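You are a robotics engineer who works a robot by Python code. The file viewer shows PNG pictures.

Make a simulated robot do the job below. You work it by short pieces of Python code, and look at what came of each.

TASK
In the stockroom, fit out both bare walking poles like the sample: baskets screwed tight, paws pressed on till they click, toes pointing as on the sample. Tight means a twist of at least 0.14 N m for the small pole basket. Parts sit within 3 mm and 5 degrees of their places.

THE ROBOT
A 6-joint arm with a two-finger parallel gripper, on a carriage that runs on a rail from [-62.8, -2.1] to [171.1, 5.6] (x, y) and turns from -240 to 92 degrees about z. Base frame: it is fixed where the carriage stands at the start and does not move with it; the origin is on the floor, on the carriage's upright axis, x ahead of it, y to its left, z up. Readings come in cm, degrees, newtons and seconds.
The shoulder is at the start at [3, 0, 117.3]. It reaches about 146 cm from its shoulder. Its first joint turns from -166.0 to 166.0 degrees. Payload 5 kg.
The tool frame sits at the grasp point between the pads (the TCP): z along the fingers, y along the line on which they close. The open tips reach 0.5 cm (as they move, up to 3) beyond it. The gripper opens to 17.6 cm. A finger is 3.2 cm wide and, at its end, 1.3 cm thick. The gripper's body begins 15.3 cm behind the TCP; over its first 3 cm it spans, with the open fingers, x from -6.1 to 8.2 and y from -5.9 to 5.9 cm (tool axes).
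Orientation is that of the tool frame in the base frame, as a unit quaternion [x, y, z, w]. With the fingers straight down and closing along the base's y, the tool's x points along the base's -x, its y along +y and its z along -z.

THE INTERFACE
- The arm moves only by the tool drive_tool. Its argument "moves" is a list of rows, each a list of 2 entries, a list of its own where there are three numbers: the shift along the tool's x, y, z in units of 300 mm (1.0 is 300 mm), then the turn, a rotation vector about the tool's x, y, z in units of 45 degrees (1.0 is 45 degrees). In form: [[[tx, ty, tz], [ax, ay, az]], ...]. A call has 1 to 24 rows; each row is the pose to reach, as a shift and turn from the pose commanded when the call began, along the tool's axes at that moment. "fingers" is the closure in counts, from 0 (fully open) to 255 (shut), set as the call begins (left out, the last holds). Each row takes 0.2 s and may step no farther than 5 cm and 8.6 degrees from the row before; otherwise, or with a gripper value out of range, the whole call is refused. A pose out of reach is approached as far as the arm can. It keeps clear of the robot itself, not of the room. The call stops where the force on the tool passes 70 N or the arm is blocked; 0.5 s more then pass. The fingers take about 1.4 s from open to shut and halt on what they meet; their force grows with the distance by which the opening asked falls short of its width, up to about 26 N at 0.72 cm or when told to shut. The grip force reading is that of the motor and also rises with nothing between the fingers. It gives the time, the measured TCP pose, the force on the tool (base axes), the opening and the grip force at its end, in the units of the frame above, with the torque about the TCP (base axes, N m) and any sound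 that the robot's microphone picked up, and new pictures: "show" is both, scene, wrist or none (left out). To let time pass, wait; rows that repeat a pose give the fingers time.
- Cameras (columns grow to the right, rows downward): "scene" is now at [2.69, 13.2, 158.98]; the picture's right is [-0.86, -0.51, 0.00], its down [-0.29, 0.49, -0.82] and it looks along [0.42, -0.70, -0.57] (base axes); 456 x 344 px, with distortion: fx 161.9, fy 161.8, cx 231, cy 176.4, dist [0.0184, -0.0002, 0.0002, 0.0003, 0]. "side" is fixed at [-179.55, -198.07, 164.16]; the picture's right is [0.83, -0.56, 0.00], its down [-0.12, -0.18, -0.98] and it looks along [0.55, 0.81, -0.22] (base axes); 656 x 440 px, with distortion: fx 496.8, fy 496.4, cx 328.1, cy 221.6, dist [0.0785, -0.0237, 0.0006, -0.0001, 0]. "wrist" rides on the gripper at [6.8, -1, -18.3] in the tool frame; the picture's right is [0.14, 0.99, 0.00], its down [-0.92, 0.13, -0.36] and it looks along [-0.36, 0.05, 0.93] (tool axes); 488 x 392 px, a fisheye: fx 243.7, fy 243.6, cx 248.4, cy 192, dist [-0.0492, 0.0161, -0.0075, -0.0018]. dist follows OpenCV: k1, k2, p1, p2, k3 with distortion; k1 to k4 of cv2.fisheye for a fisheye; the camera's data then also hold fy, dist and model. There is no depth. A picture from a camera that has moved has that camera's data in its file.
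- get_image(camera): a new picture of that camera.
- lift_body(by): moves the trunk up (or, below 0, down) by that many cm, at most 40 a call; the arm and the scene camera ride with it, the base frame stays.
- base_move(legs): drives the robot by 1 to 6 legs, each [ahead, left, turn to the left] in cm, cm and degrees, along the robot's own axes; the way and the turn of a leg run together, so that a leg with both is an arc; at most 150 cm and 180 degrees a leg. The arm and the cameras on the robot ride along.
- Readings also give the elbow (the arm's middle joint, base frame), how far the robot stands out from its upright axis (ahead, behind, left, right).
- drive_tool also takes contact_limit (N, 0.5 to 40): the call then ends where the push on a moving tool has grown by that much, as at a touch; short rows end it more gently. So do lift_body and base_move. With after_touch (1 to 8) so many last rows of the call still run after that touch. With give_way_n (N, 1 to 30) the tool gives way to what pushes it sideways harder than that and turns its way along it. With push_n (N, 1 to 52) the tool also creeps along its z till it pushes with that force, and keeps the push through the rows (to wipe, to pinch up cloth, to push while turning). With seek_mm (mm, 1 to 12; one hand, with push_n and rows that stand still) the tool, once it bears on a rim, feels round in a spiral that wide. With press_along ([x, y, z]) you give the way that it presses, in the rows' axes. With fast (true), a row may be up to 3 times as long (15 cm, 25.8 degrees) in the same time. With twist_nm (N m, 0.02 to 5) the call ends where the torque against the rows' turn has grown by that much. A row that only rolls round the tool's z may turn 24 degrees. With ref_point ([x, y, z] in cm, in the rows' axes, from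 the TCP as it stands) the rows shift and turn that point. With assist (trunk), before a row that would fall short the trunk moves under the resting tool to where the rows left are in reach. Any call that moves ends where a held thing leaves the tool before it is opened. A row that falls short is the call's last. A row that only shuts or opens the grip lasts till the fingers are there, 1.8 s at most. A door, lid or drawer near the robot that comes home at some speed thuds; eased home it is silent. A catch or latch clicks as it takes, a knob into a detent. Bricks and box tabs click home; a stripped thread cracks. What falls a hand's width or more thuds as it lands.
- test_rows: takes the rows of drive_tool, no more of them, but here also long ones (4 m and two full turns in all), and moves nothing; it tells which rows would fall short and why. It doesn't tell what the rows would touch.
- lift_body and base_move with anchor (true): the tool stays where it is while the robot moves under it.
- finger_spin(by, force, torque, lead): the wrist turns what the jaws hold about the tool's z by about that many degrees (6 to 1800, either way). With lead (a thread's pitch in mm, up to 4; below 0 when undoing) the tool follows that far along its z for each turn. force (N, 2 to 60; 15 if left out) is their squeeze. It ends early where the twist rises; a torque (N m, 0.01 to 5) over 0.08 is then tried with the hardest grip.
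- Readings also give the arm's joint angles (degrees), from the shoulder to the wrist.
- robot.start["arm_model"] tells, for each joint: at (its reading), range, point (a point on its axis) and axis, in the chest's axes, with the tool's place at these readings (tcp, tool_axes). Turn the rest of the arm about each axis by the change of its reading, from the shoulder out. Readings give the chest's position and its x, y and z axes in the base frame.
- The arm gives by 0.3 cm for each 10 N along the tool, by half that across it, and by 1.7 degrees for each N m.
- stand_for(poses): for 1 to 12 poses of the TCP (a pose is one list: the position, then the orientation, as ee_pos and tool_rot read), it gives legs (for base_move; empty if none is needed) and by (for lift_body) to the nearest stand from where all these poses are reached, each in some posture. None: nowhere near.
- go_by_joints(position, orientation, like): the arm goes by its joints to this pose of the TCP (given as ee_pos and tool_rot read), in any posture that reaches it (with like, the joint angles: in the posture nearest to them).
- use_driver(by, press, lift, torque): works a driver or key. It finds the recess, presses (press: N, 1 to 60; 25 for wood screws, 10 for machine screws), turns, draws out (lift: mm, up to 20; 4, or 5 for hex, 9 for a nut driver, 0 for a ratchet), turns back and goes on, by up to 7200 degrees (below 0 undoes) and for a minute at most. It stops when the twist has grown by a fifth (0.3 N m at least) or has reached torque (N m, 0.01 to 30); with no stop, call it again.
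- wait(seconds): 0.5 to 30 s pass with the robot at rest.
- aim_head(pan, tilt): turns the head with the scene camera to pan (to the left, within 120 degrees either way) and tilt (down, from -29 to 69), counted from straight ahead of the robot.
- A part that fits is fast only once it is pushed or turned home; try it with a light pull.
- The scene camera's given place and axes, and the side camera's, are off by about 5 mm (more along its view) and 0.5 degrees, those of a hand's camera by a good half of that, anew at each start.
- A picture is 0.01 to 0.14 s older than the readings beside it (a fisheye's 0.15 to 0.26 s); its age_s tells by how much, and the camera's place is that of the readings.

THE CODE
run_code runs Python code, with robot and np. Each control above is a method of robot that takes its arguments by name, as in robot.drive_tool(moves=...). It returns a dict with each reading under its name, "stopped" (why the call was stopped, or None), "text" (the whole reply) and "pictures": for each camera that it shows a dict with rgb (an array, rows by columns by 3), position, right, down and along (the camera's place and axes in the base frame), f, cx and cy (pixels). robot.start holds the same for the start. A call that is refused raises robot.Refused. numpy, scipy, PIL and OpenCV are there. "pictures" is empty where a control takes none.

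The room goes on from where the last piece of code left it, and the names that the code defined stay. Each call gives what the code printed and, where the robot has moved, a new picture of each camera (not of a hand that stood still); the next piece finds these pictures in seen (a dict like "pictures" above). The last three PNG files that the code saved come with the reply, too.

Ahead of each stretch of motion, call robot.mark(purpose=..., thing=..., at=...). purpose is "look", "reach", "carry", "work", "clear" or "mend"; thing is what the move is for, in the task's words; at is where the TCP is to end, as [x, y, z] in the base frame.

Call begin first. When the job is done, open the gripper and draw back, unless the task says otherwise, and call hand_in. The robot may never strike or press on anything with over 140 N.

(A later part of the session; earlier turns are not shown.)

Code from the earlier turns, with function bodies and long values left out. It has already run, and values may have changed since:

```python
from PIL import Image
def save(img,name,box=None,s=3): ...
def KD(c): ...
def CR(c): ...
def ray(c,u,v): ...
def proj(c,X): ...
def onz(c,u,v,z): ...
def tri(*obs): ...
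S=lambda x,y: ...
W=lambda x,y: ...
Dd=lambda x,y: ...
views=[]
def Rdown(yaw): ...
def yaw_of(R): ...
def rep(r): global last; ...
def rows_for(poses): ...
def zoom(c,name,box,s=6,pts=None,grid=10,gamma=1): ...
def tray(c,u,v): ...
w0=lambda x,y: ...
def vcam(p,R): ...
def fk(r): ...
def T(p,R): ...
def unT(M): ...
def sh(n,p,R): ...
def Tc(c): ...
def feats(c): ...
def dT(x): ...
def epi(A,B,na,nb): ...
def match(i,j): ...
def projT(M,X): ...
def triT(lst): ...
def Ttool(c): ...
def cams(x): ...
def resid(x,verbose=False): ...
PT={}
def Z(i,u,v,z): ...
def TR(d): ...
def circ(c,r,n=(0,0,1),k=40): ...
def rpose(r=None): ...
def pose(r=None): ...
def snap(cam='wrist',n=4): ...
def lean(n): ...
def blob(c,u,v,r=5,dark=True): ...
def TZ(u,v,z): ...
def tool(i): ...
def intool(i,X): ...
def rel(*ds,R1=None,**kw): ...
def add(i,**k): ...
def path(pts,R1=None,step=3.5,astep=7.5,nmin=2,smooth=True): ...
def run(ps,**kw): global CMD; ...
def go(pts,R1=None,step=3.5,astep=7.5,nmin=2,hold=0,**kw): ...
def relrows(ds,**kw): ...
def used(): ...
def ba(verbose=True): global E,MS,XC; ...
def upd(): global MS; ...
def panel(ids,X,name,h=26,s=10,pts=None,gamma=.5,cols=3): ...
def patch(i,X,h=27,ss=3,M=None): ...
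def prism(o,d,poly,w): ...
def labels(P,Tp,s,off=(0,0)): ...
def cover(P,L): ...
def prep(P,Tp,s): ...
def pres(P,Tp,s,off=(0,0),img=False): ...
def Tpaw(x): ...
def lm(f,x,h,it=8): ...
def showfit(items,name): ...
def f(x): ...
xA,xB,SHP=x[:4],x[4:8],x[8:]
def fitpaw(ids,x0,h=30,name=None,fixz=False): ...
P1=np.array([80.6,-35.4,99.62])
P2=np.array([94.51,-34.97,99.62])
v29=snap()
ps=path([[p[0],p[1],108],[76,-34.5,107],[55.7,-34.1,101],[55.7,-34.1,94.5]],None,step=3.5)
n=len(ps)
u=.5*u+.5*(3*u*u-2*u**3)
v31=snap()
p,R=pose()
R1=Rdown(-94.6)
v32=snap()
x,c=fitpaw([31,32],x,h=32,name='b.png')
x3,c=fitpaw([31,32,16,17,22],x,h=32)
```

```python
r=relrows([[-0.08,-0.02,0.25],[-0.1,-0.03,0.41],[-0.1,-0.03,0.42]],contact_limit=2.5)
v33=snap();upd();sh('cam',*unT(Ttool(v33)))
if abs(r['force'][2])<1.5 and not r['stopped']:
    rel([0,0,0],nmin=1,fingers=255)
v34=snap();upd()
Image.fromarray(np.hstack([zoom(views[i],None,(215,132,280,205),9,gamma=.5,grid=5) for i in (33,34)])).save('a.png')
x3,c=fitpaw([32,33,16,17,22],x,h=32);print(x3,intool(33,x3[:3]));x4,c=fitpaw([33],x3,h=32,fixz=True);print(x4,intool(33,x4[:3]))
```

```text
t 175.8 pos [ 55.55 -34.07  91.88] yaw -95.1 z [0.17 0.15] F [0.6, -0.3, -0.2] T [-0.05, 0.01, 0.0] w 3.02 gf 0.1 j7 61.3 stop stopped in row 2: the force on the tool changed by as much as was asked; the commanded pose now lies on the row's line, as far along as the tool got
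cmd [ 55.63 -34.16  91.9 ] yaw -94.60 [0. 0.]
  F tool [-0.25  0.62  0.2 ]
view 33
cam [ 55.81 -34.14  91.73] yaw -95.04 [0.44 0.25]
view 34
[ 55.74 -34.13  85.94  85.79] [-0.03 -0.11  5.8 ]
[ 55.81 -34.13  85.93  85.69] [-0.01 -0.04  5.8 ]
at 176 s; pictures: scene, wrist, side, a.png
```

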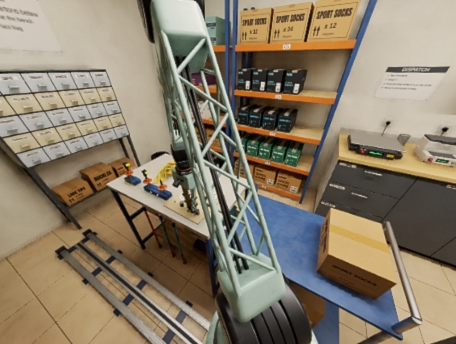

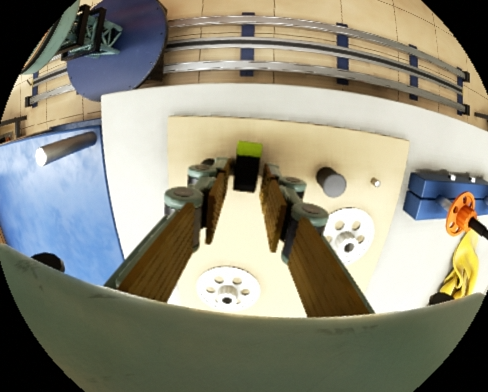

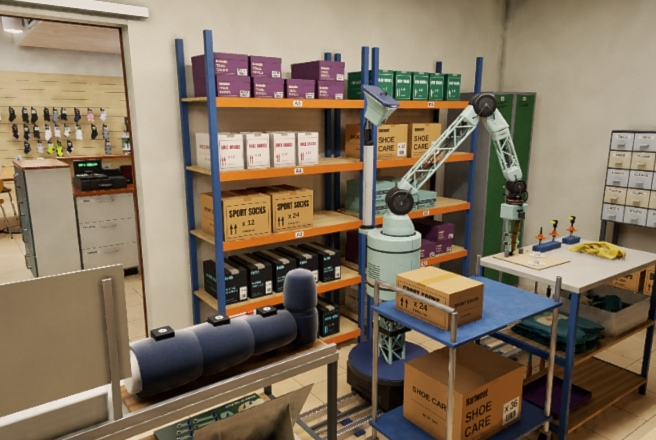

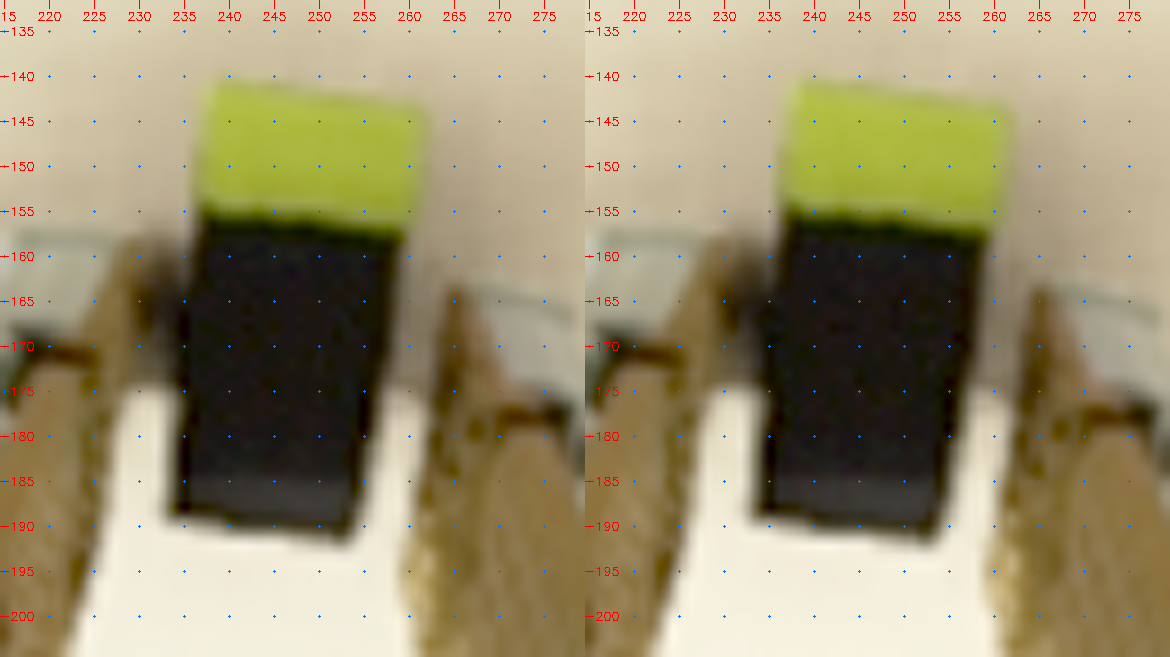

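```python
CMD=T([55.63,-34.2,91.8],Rdown(-94.6))
r=rel([0,0,0],nmin=1,fingers=255)
v35=snap();upd()
Image.fromarray(np.hstack([zoom(views[i],None,(215,132,280,205),9,gamma=.5,grid=5) for i in (33,35)])).save('a.png')
```

```text
t 176.5 pos [ 55.55 -34.06  91.87] yaw -95.1 z [0.17 0.15] F [0.0, 0.0, 0.5] T [-0.01, -0.02, 0.03] w 2.13 gf 26.2 j7 61.3 stop None
cmd [ 55.63 -34.2   91.8 ] yaw -94.60 [0. 0.]
  F tool [ 0.   0.  -0.5]
view 35
at 177 s; pictures: scene, wrist, side, a.png
```

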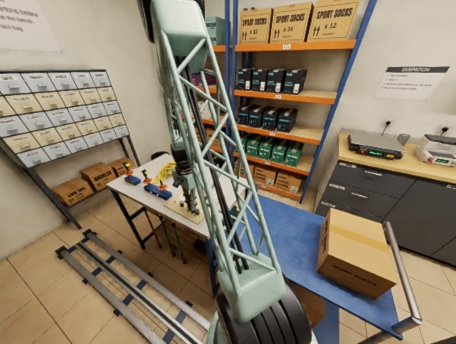

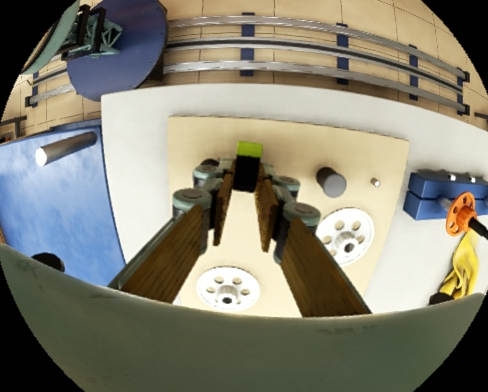

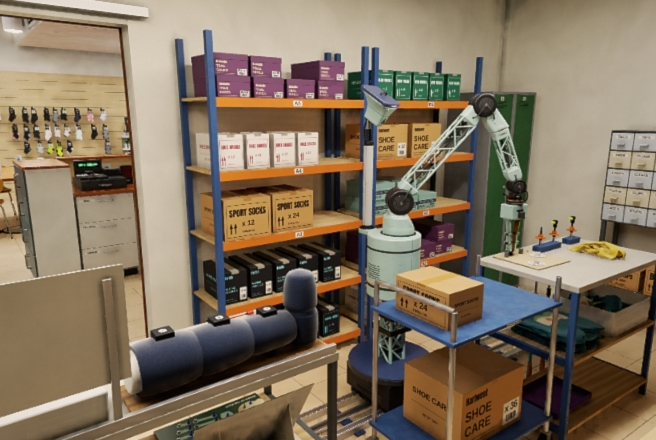

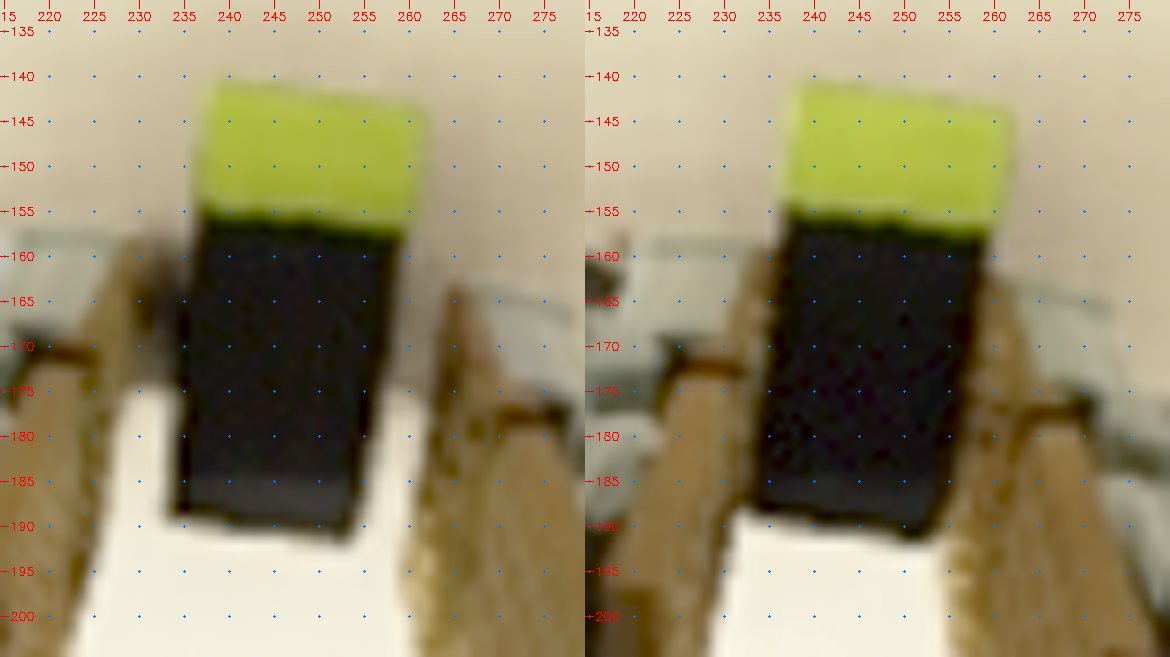

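```python
robot.mark(purpose='carry',thing='second paw',at=[80.6,-35.4,105])
p,R=pose()
ps=path([[p[0],p[1],100],[72,-35,109],[80.5,-35.4,109],[80.5,-35.4,107]],None,step=2.8)
n=len(ps);u=np.clip((np.arange(1,n+1)-2)/(n-3.),0,1);u=.6*u+.4*(3*u*u-2*u**3)
run([(q,Rdown(-94.6+96*a)) for (q,_),a in zip(ps,u)])
v36=snap();upd();zoom(v36,'a.png',(195,110,305,220),9,gamma=.6,pts=projT(MS[36],circ([P1[0],P1[1],93.15],2.78)));sh('cam',*unT(Ttool(v36)))
print(intool(36,P1))
print(fitpaw([36],[94.5,-34.97,97.6,181.5],fixz=True,h=22,name='b.png'))
```

```text
Traceback (most recent call last):
  File "code55", line 6, in <module>
    run([(q,Rdown(-94.6+96*a)) for (q,_),a in zip(ps,u)])
    ~~~^^^^^^^^^^^^^^^^^^^^^^^^^^^^^^^^^^^^^^^^^^^^^^^^^^
  File "code27", line 23, in run
    r=rep(robot.drive_tool(moves=rows_for(ps),**kw))
          ~~~~~~~~~~~~~~~~^^^^^^^^^^^^^^^^^^^^^^^^^
Refused: row 8 steps farther than a row can; nothing moved
at 177 s; pictures: scene, wrist, side
```

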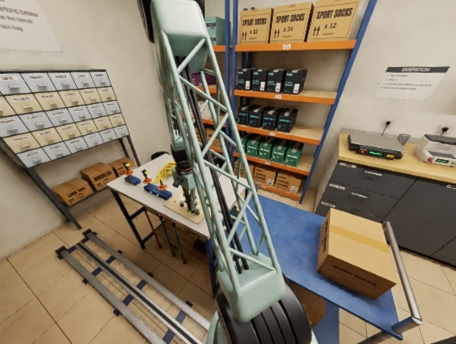

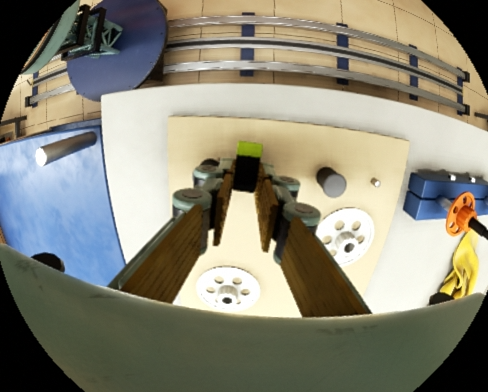

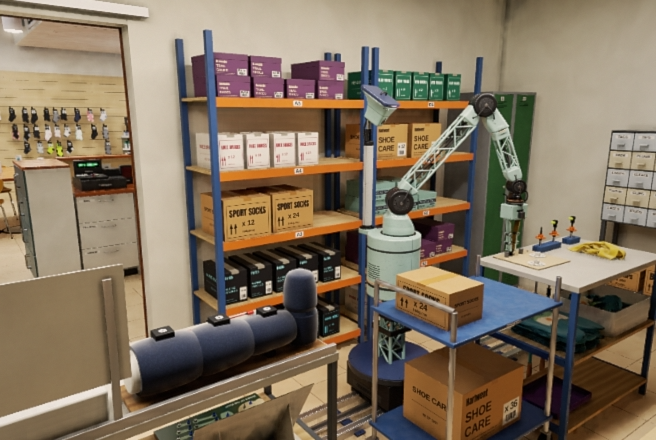

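```python
ps=path([[p[0],p[1],100],[72,-35,109],[80.5,-35.4,109],[80.5,-35.4,107]],None,step=2.8,nmin=18)
n=len(ps);u=np.clip((np.arange(1,n+1)-2)/(n-3.),0,1);u=.6*u+.4*(3*u*u-2*u**3)
run([(q,Rdown(-94.6+96*a)) for (q,_),a in zip(ps,u)])
v36=snap();upd();zoom(v36,'a.png',(195,110,305,220),9,gamma=.6,pts=projT(MS[36],circ([P1[0],P1[1],93.15],2.78)));sh('cam',*unT(Ttool(v36)))
print(intool(36,P1))
print(fitpaw([36],[94.5,-34.97,97.6,181.5],fixz=True,h=22,name='b.png'))
```

```text
t 180.5 pos [ 80.32 -35.61 107.01] yaw 1.3 z [0.11 0.  ] F [0.4, -0.2, -0.8] T [0.01, 0.04, -0.01] w 2.13 gf 25.1 j7 -26.1 stop None
cmd [ 80.5 -35.4 107. ] yaw 1.40 [0. 0.]
  F tool [-0.39 -0.21  0.8 ]
view 36
cam [ 80.38 -35.47 106.99] yaw 1.21 [0.12 0.14]
[-0.21  0.05  7.37]
(array([ 94.61, -34.92,  97.6 , 182.64]), 211)
at 180 s; pictures: scene, wrist, side, a.png, b.png
```

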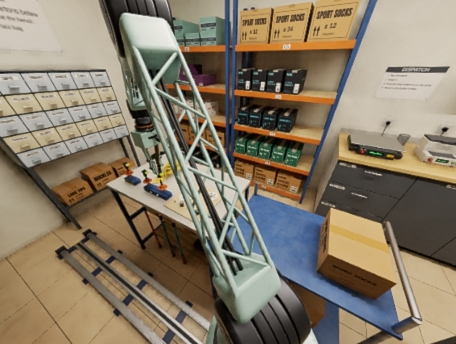

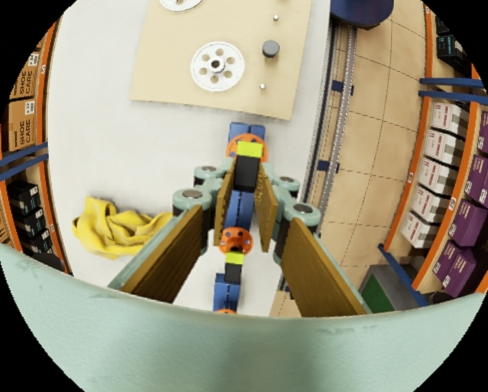

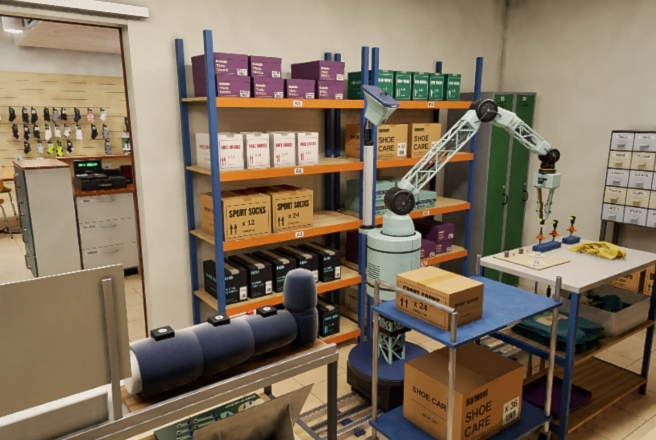

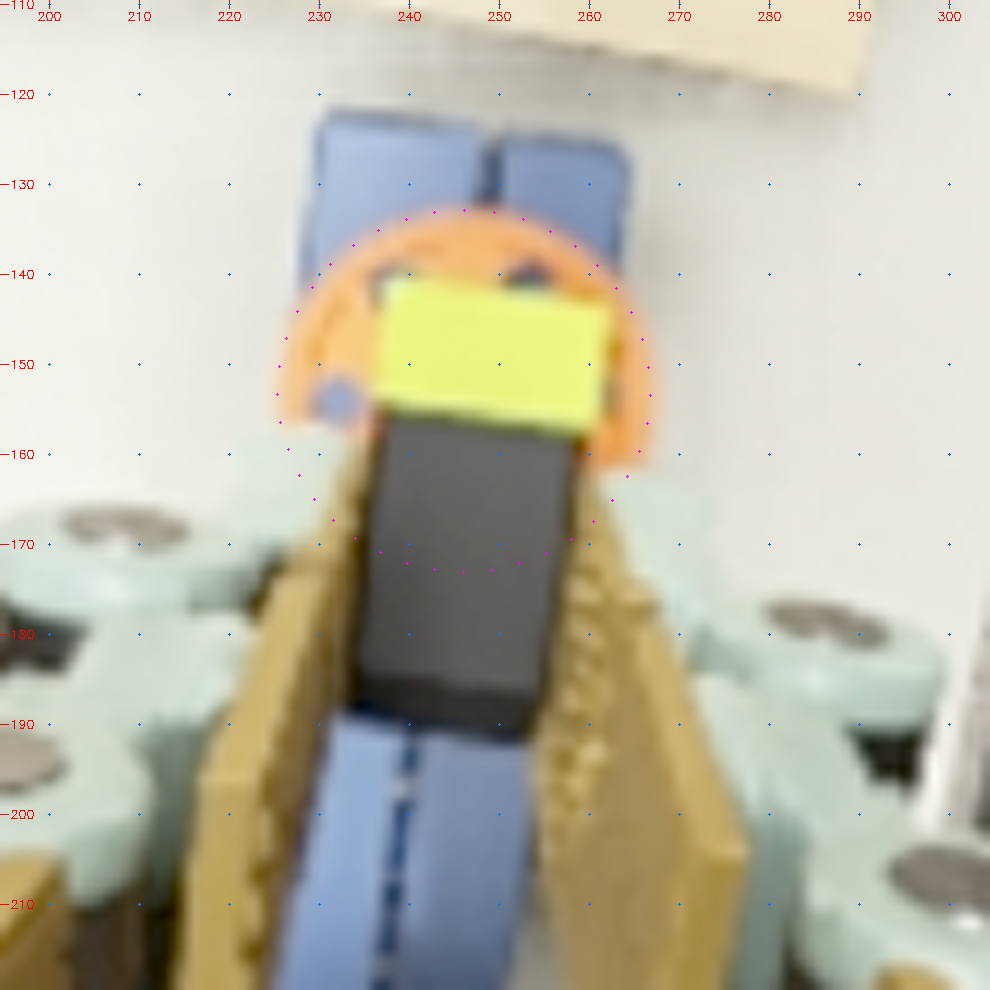

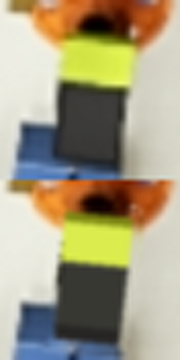

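```python
robot.mark(purpose='work',thing='second paw',at=[80.6,-35.4,103.4])
r=relrows([[-0.1,0.07,0.2]]+[[-0.15,0.11,z] for z in (0.6,1.1,1.5,1.9,2.3,2.7,3.0,3.3,3.6,3.9,4.1)],contact_limit=6)
v37=snap();upd();zoom(v37,'a.png',(195,110,305,220),9,gamma=.6,pts=projT(MS[37],circ([P1[0],P1[1],93.15],2.78)));sh('cam',*unT(Ttool(v37)))
print(intool(37,P1))
```

```text
t 183.1 pos [ 80.48 -35.35 104.04] yaw 1.1 z [-0.34  0.11] F [-3.3, 0.5, 1.1] T [0.09, 0.3, -0.02] w 2.13 gf 25.4 j7 -25.7 stop stopped in row 10: the force on the tool changed by as much as was asked; the commanded pose now lies on the row's line, as far along as the tool got
cmd [ 80.65 -35.29 104.04] yaw 1.40 [0. 0.]
  F tool [ 3.3   0.57 -1.08]
view 37
cam [ 80.6  -35.41 103.8 ] yaw 1.11 [-0.29  0.19]
[-0.03 -0.01  4.18]
at 183 s; pictures: scene, wrist, side, a.png
```

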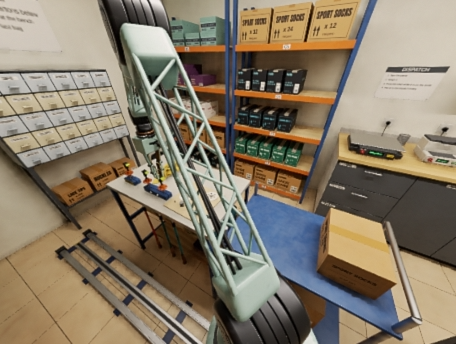

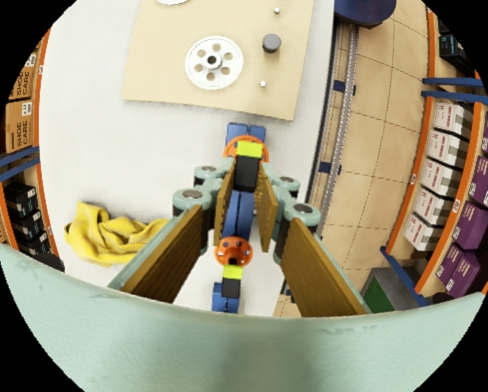

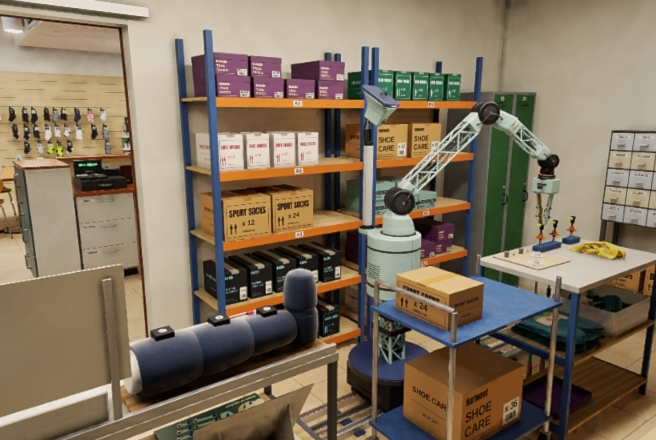

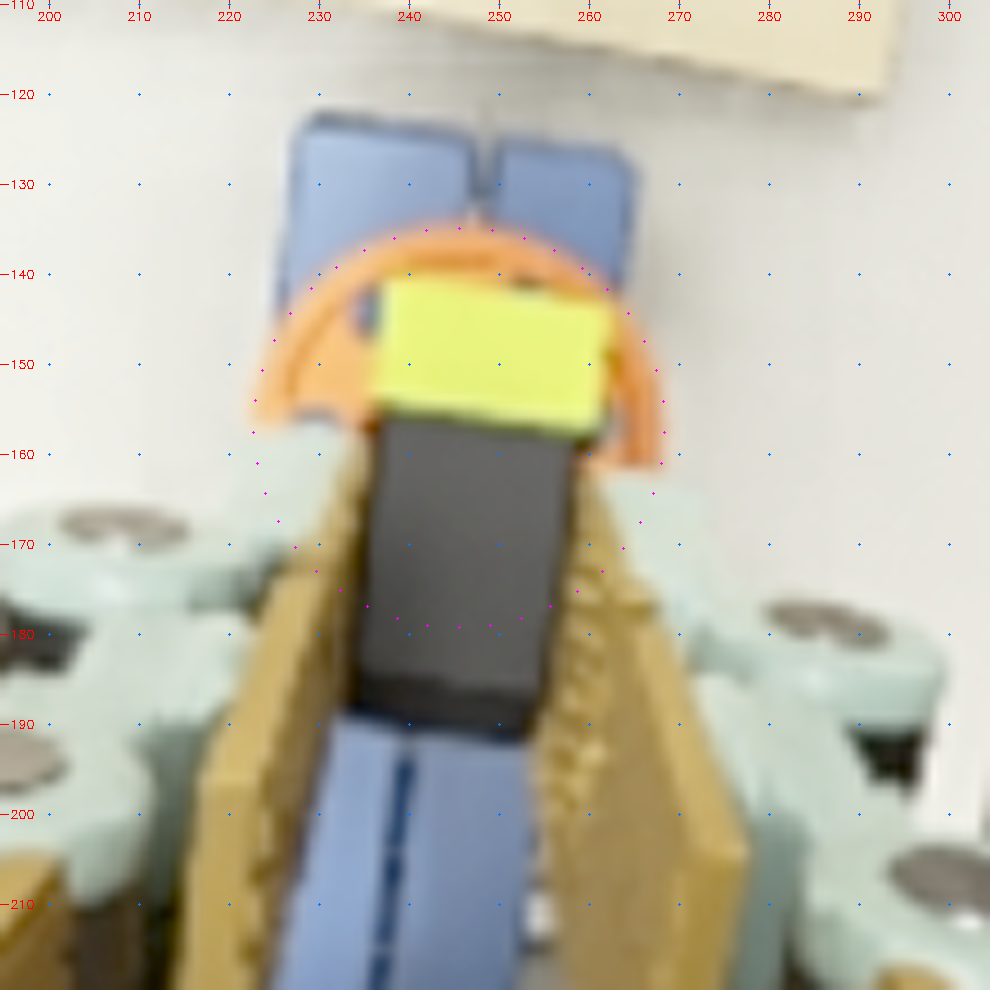

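```python
r=relrows([[0.06,0.01,z] for z in (0.1,0.35,0.6,0.8,0.95,0.97)],contact_limit=22)
v38=snap();upd();zoom(v38,'a.png',(195,110,305,220),9,gamma=.6,pts=projT(MS[38],circ([P1[0],P1[1],93.15],2.78)));sh('cam',*unT(Ttool(v38)))
print(intool(38,P1))
```

```text
t 184.6 pos [ 80.38 -35.4  103.64] yaw 1.0 z [-0.34  0.11] F [-5.8, 0.6, 16.5] T [0.03, 0.28, -0.06] w 2.13 gf 25.6 j7 -25.6 stop None
  >> heard: snap
cmd [ 80.59 -35.28 103.07] yaw 1.40 [0. 0.]
  F tool [  5.89   0.74 -16.46]
view 38
cam [ 80.48 -35.41 103.47] yaw 1.05 [-0.25  0.1 ]
[-0.14  0.01  3.85]
at 185 s; pictures: scene, wrist, side, a.png
```

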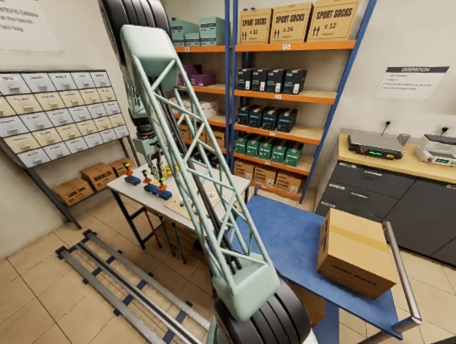

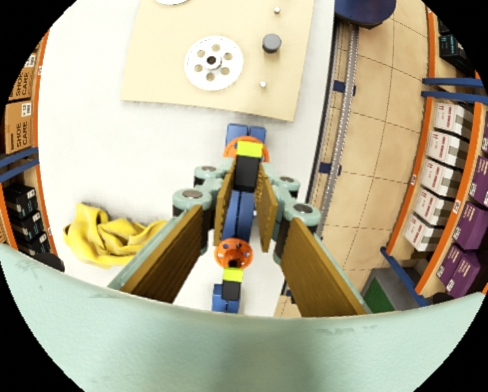

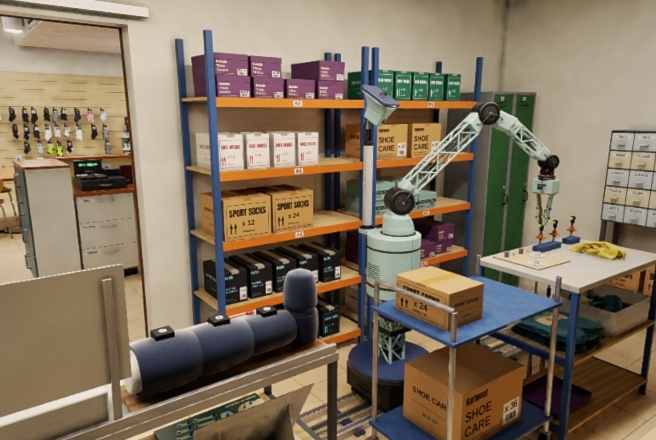

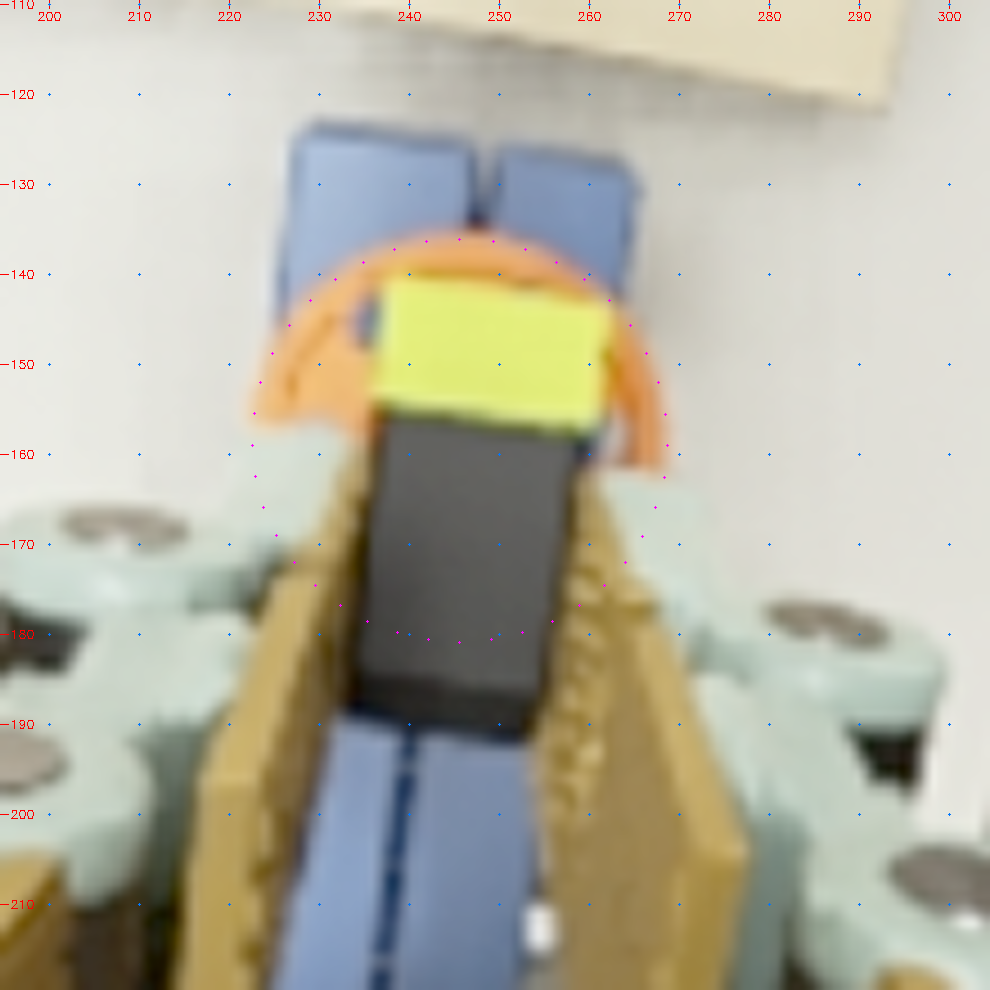

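```python
r=relrows([[0.04,0,-0.45],[0.06,0,-0.78],[0.06,0,-0.8]])
v39=snap();upd();sh('cam',*unT(Ttool(v39)))
```

```text
t 185.2 pos [ 80.39 -35.4  103.65] yaw 0.9 z [-0.46 -0.  ] F [-7.7, -0.8, -1.7] T [-0.03, 0.16, -0.02] w 2.13 gf 25.4 j7 -25.5 stop None
cmd [ 80.53 -35.28 103.87] yaw 1.40 [0. 0.]
  F tool [ 7.7  -0.68  1.76]
view 39
cam [ 80.49 -35.41 103.48] yaw 1.03 [-0.3   0.06]
at 185 s; pictures: scene, wrist, side
```

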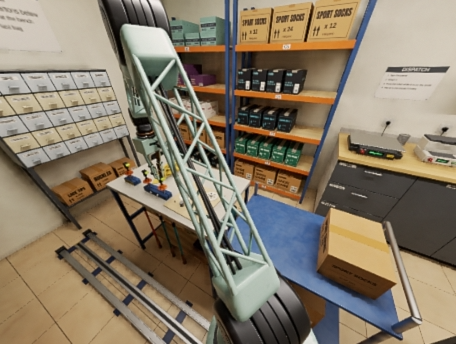

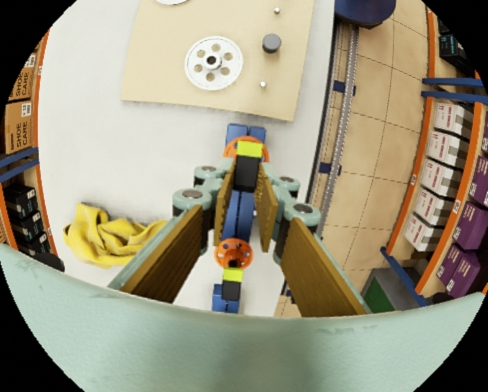

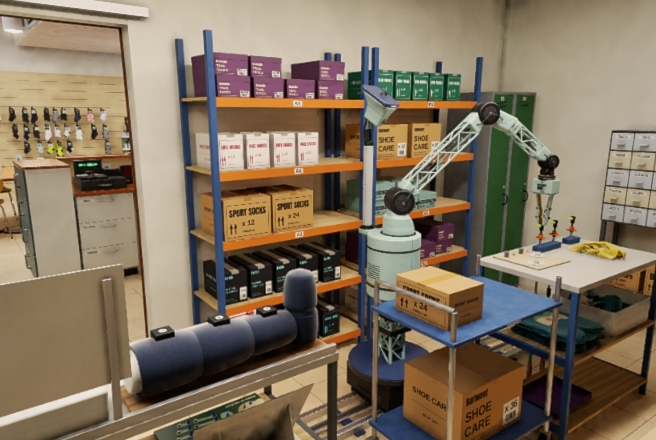

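```python
r=relrows([[0.08,0,-0.18],[0.09,0,-0.2]])
if r['force'][2]<-3.5 and abs(r['ee_pos'][2]-103.65)<0.12:
    robot.mark(purpose='clear',thing='second paw',at=[84,-35.3,119])
    relrows([[0.02,0,0.2],[0.02,0,0.2],[0,0,0],[0,0,-1],[0,0,-3],[-0.4,0,-6],[-1.2,0,-9],[-2.2,0,-12],[-3.1,0,-14],[-3.5,0,-15],[-3.5,0,-15.03]],fingers=0)
    v40=snap();upd();zoom(v40,'a.png',(195,90,295,310),5)
    sd=snap('side',8);zoom(sd,'b.png',(495,200,595,280),11)
    for q in ([80.6,-35.4],[94.5,-34.97],[113.3,-34.44]): print(fitpaw([40],q+[97.62,181.5],fixz=True,h=20),fitpaw([40],q+[97.62,181.5],h=20))
```

```text
t 185.7 pos [ 80.37 -35.4  103.65] yaw 1.1 z [-0.11 -0.  ] F [-1.2, -0.4, -7.8] T [-0.12, 0.12, -0.05] w 2.13 gf 26.1 j7 -25.6 stop None
cmd [ 80.44 -35.28 104.07] yaw 1.40 [0. 0.]
  F tool [ 1.19 -0.38  7.8 ]
t 188.2 pos [ 83.96 -35.37 119.02] yaw 1.1 z [0. 0.] F [0.3, -0.4, -1.5] T [0.01, 0.02, 0.01] w 17.61 gf 0.1 j7 -24.7 stop None
cmd [ 83.94 -35.2  119.1 ] yaw 1.40 [0. 0.]
  F tool [-0.29 -0.41  1.5 ]
view 40
(array([ 80.66, -35.43,  97.62, 181.21]), 174) (array([ 80.63, -35.44,  98.4 , 181.38]), 152)
(array([ 94.6 , -35.05,  97.62, 180.18]), 145) (array([ 94.55, -35.06,  97.71, 180.33]), 145)
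(array([113.55, -34.51,  97.62, 182.38]), 61) (array([113.54, -34.51,  97.63, 182.41]), 61)
at 188 s; pictures: scene, wrist, side, a.png, b.png
```

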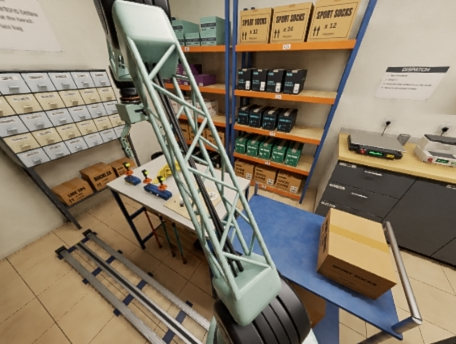

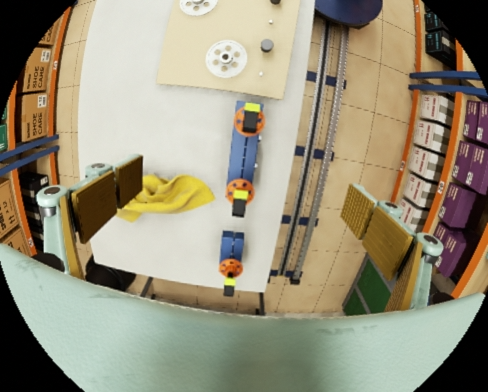

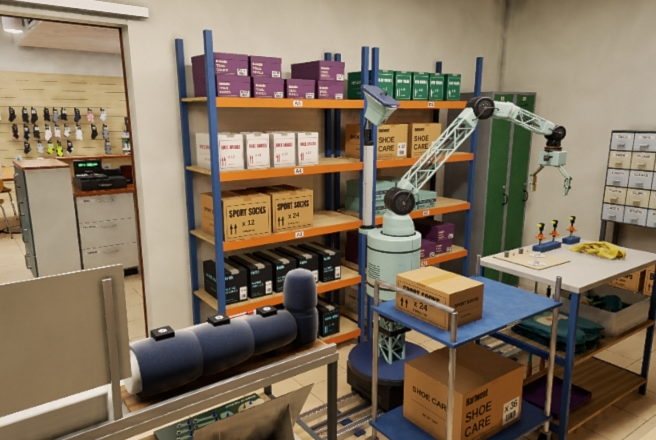

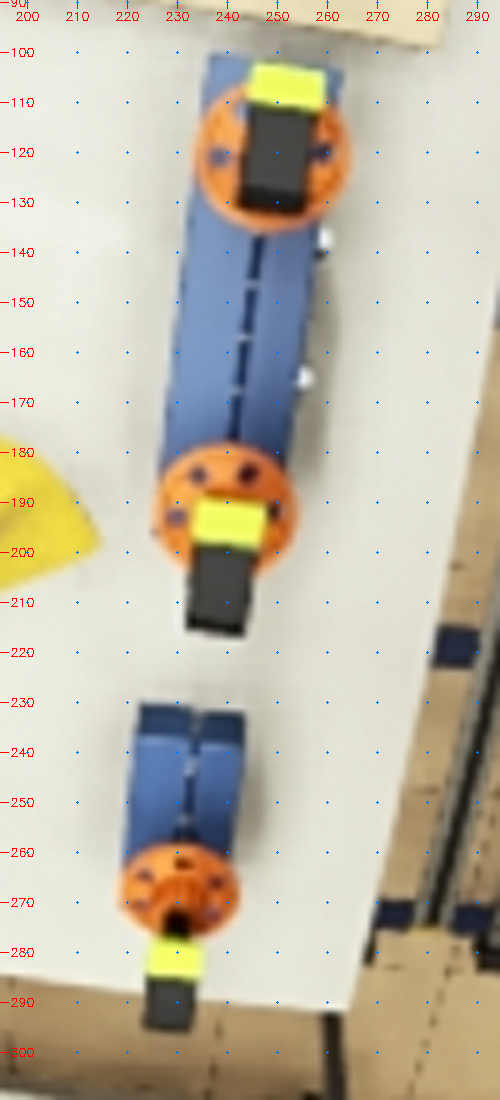

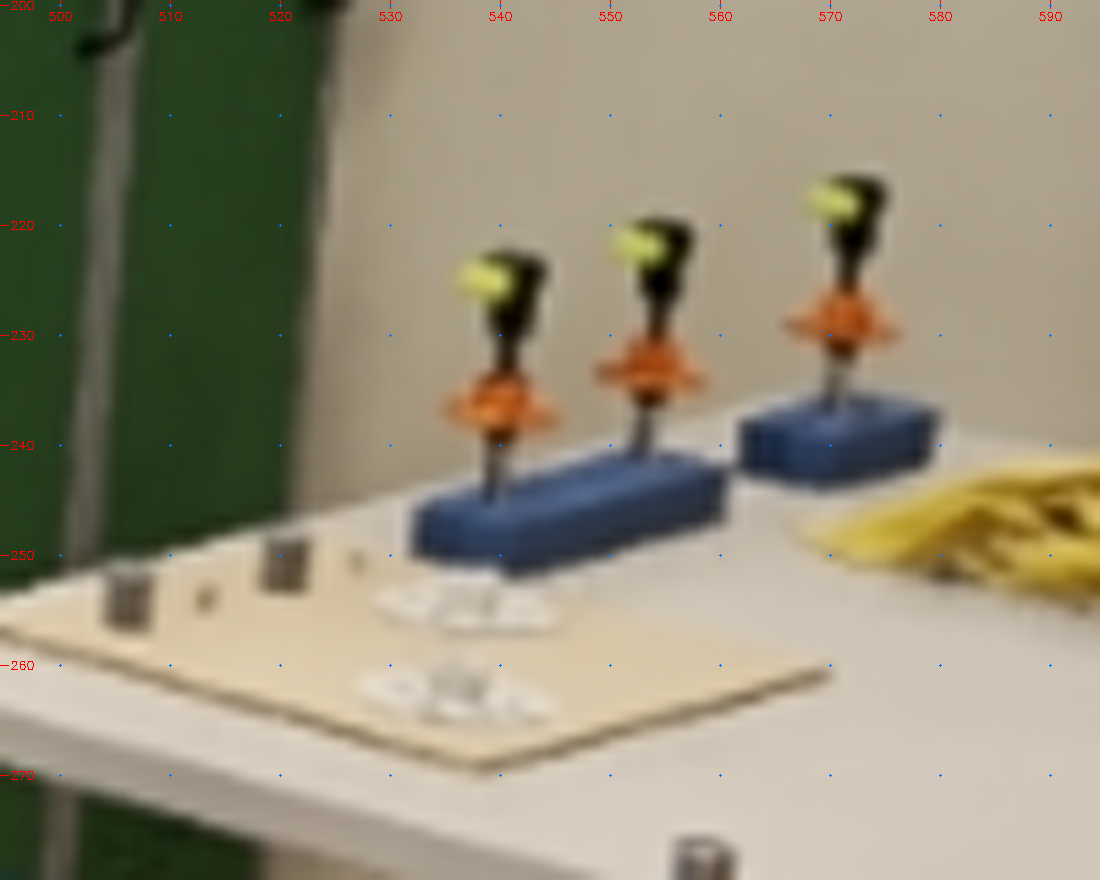

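```python
im=sd['rgb'].astype(float);yy,xx=np.mgrid[:440,:656]
def cen(wt,u,v,r):
    w=np.clip(wt,0,None)*(np.hypot(xx-u,yy-v)<r);return (w*xx).sum()/w.sum(),(w*yy).sum()/w.sum()
for (u,v),(a,b),xy in zip([(540,236.3),(553.6,233),(571.2,228.8)],[(538.5,224.8),(552.6,221.7),(570.3,217.8)],[P1[:2],P2[:2],np.array([113.3,-34.44])]):
    out=[]
    for uv,q in [(cen(im[...,0]-im[...,1]-30,u,v,7),xy),(cen(im[...,1]-im[...,2]-40,a,b,4),xy-[2.7,0])]:
        o,d=ray(sd,*uv);out.append(o[2]+d[2]*np.linalg.norm(q-o[:2])/np.linalg.norm(d[:2]))
    print(np.round(out,2))
```

```text
[ 92.95 100.05]
[ 93.04 100.05]
[ 93.07 100.11]
at 188 s; pictures: none, as the robot has not moved
```

Request:
hand_in()

```text
Handed in.
```

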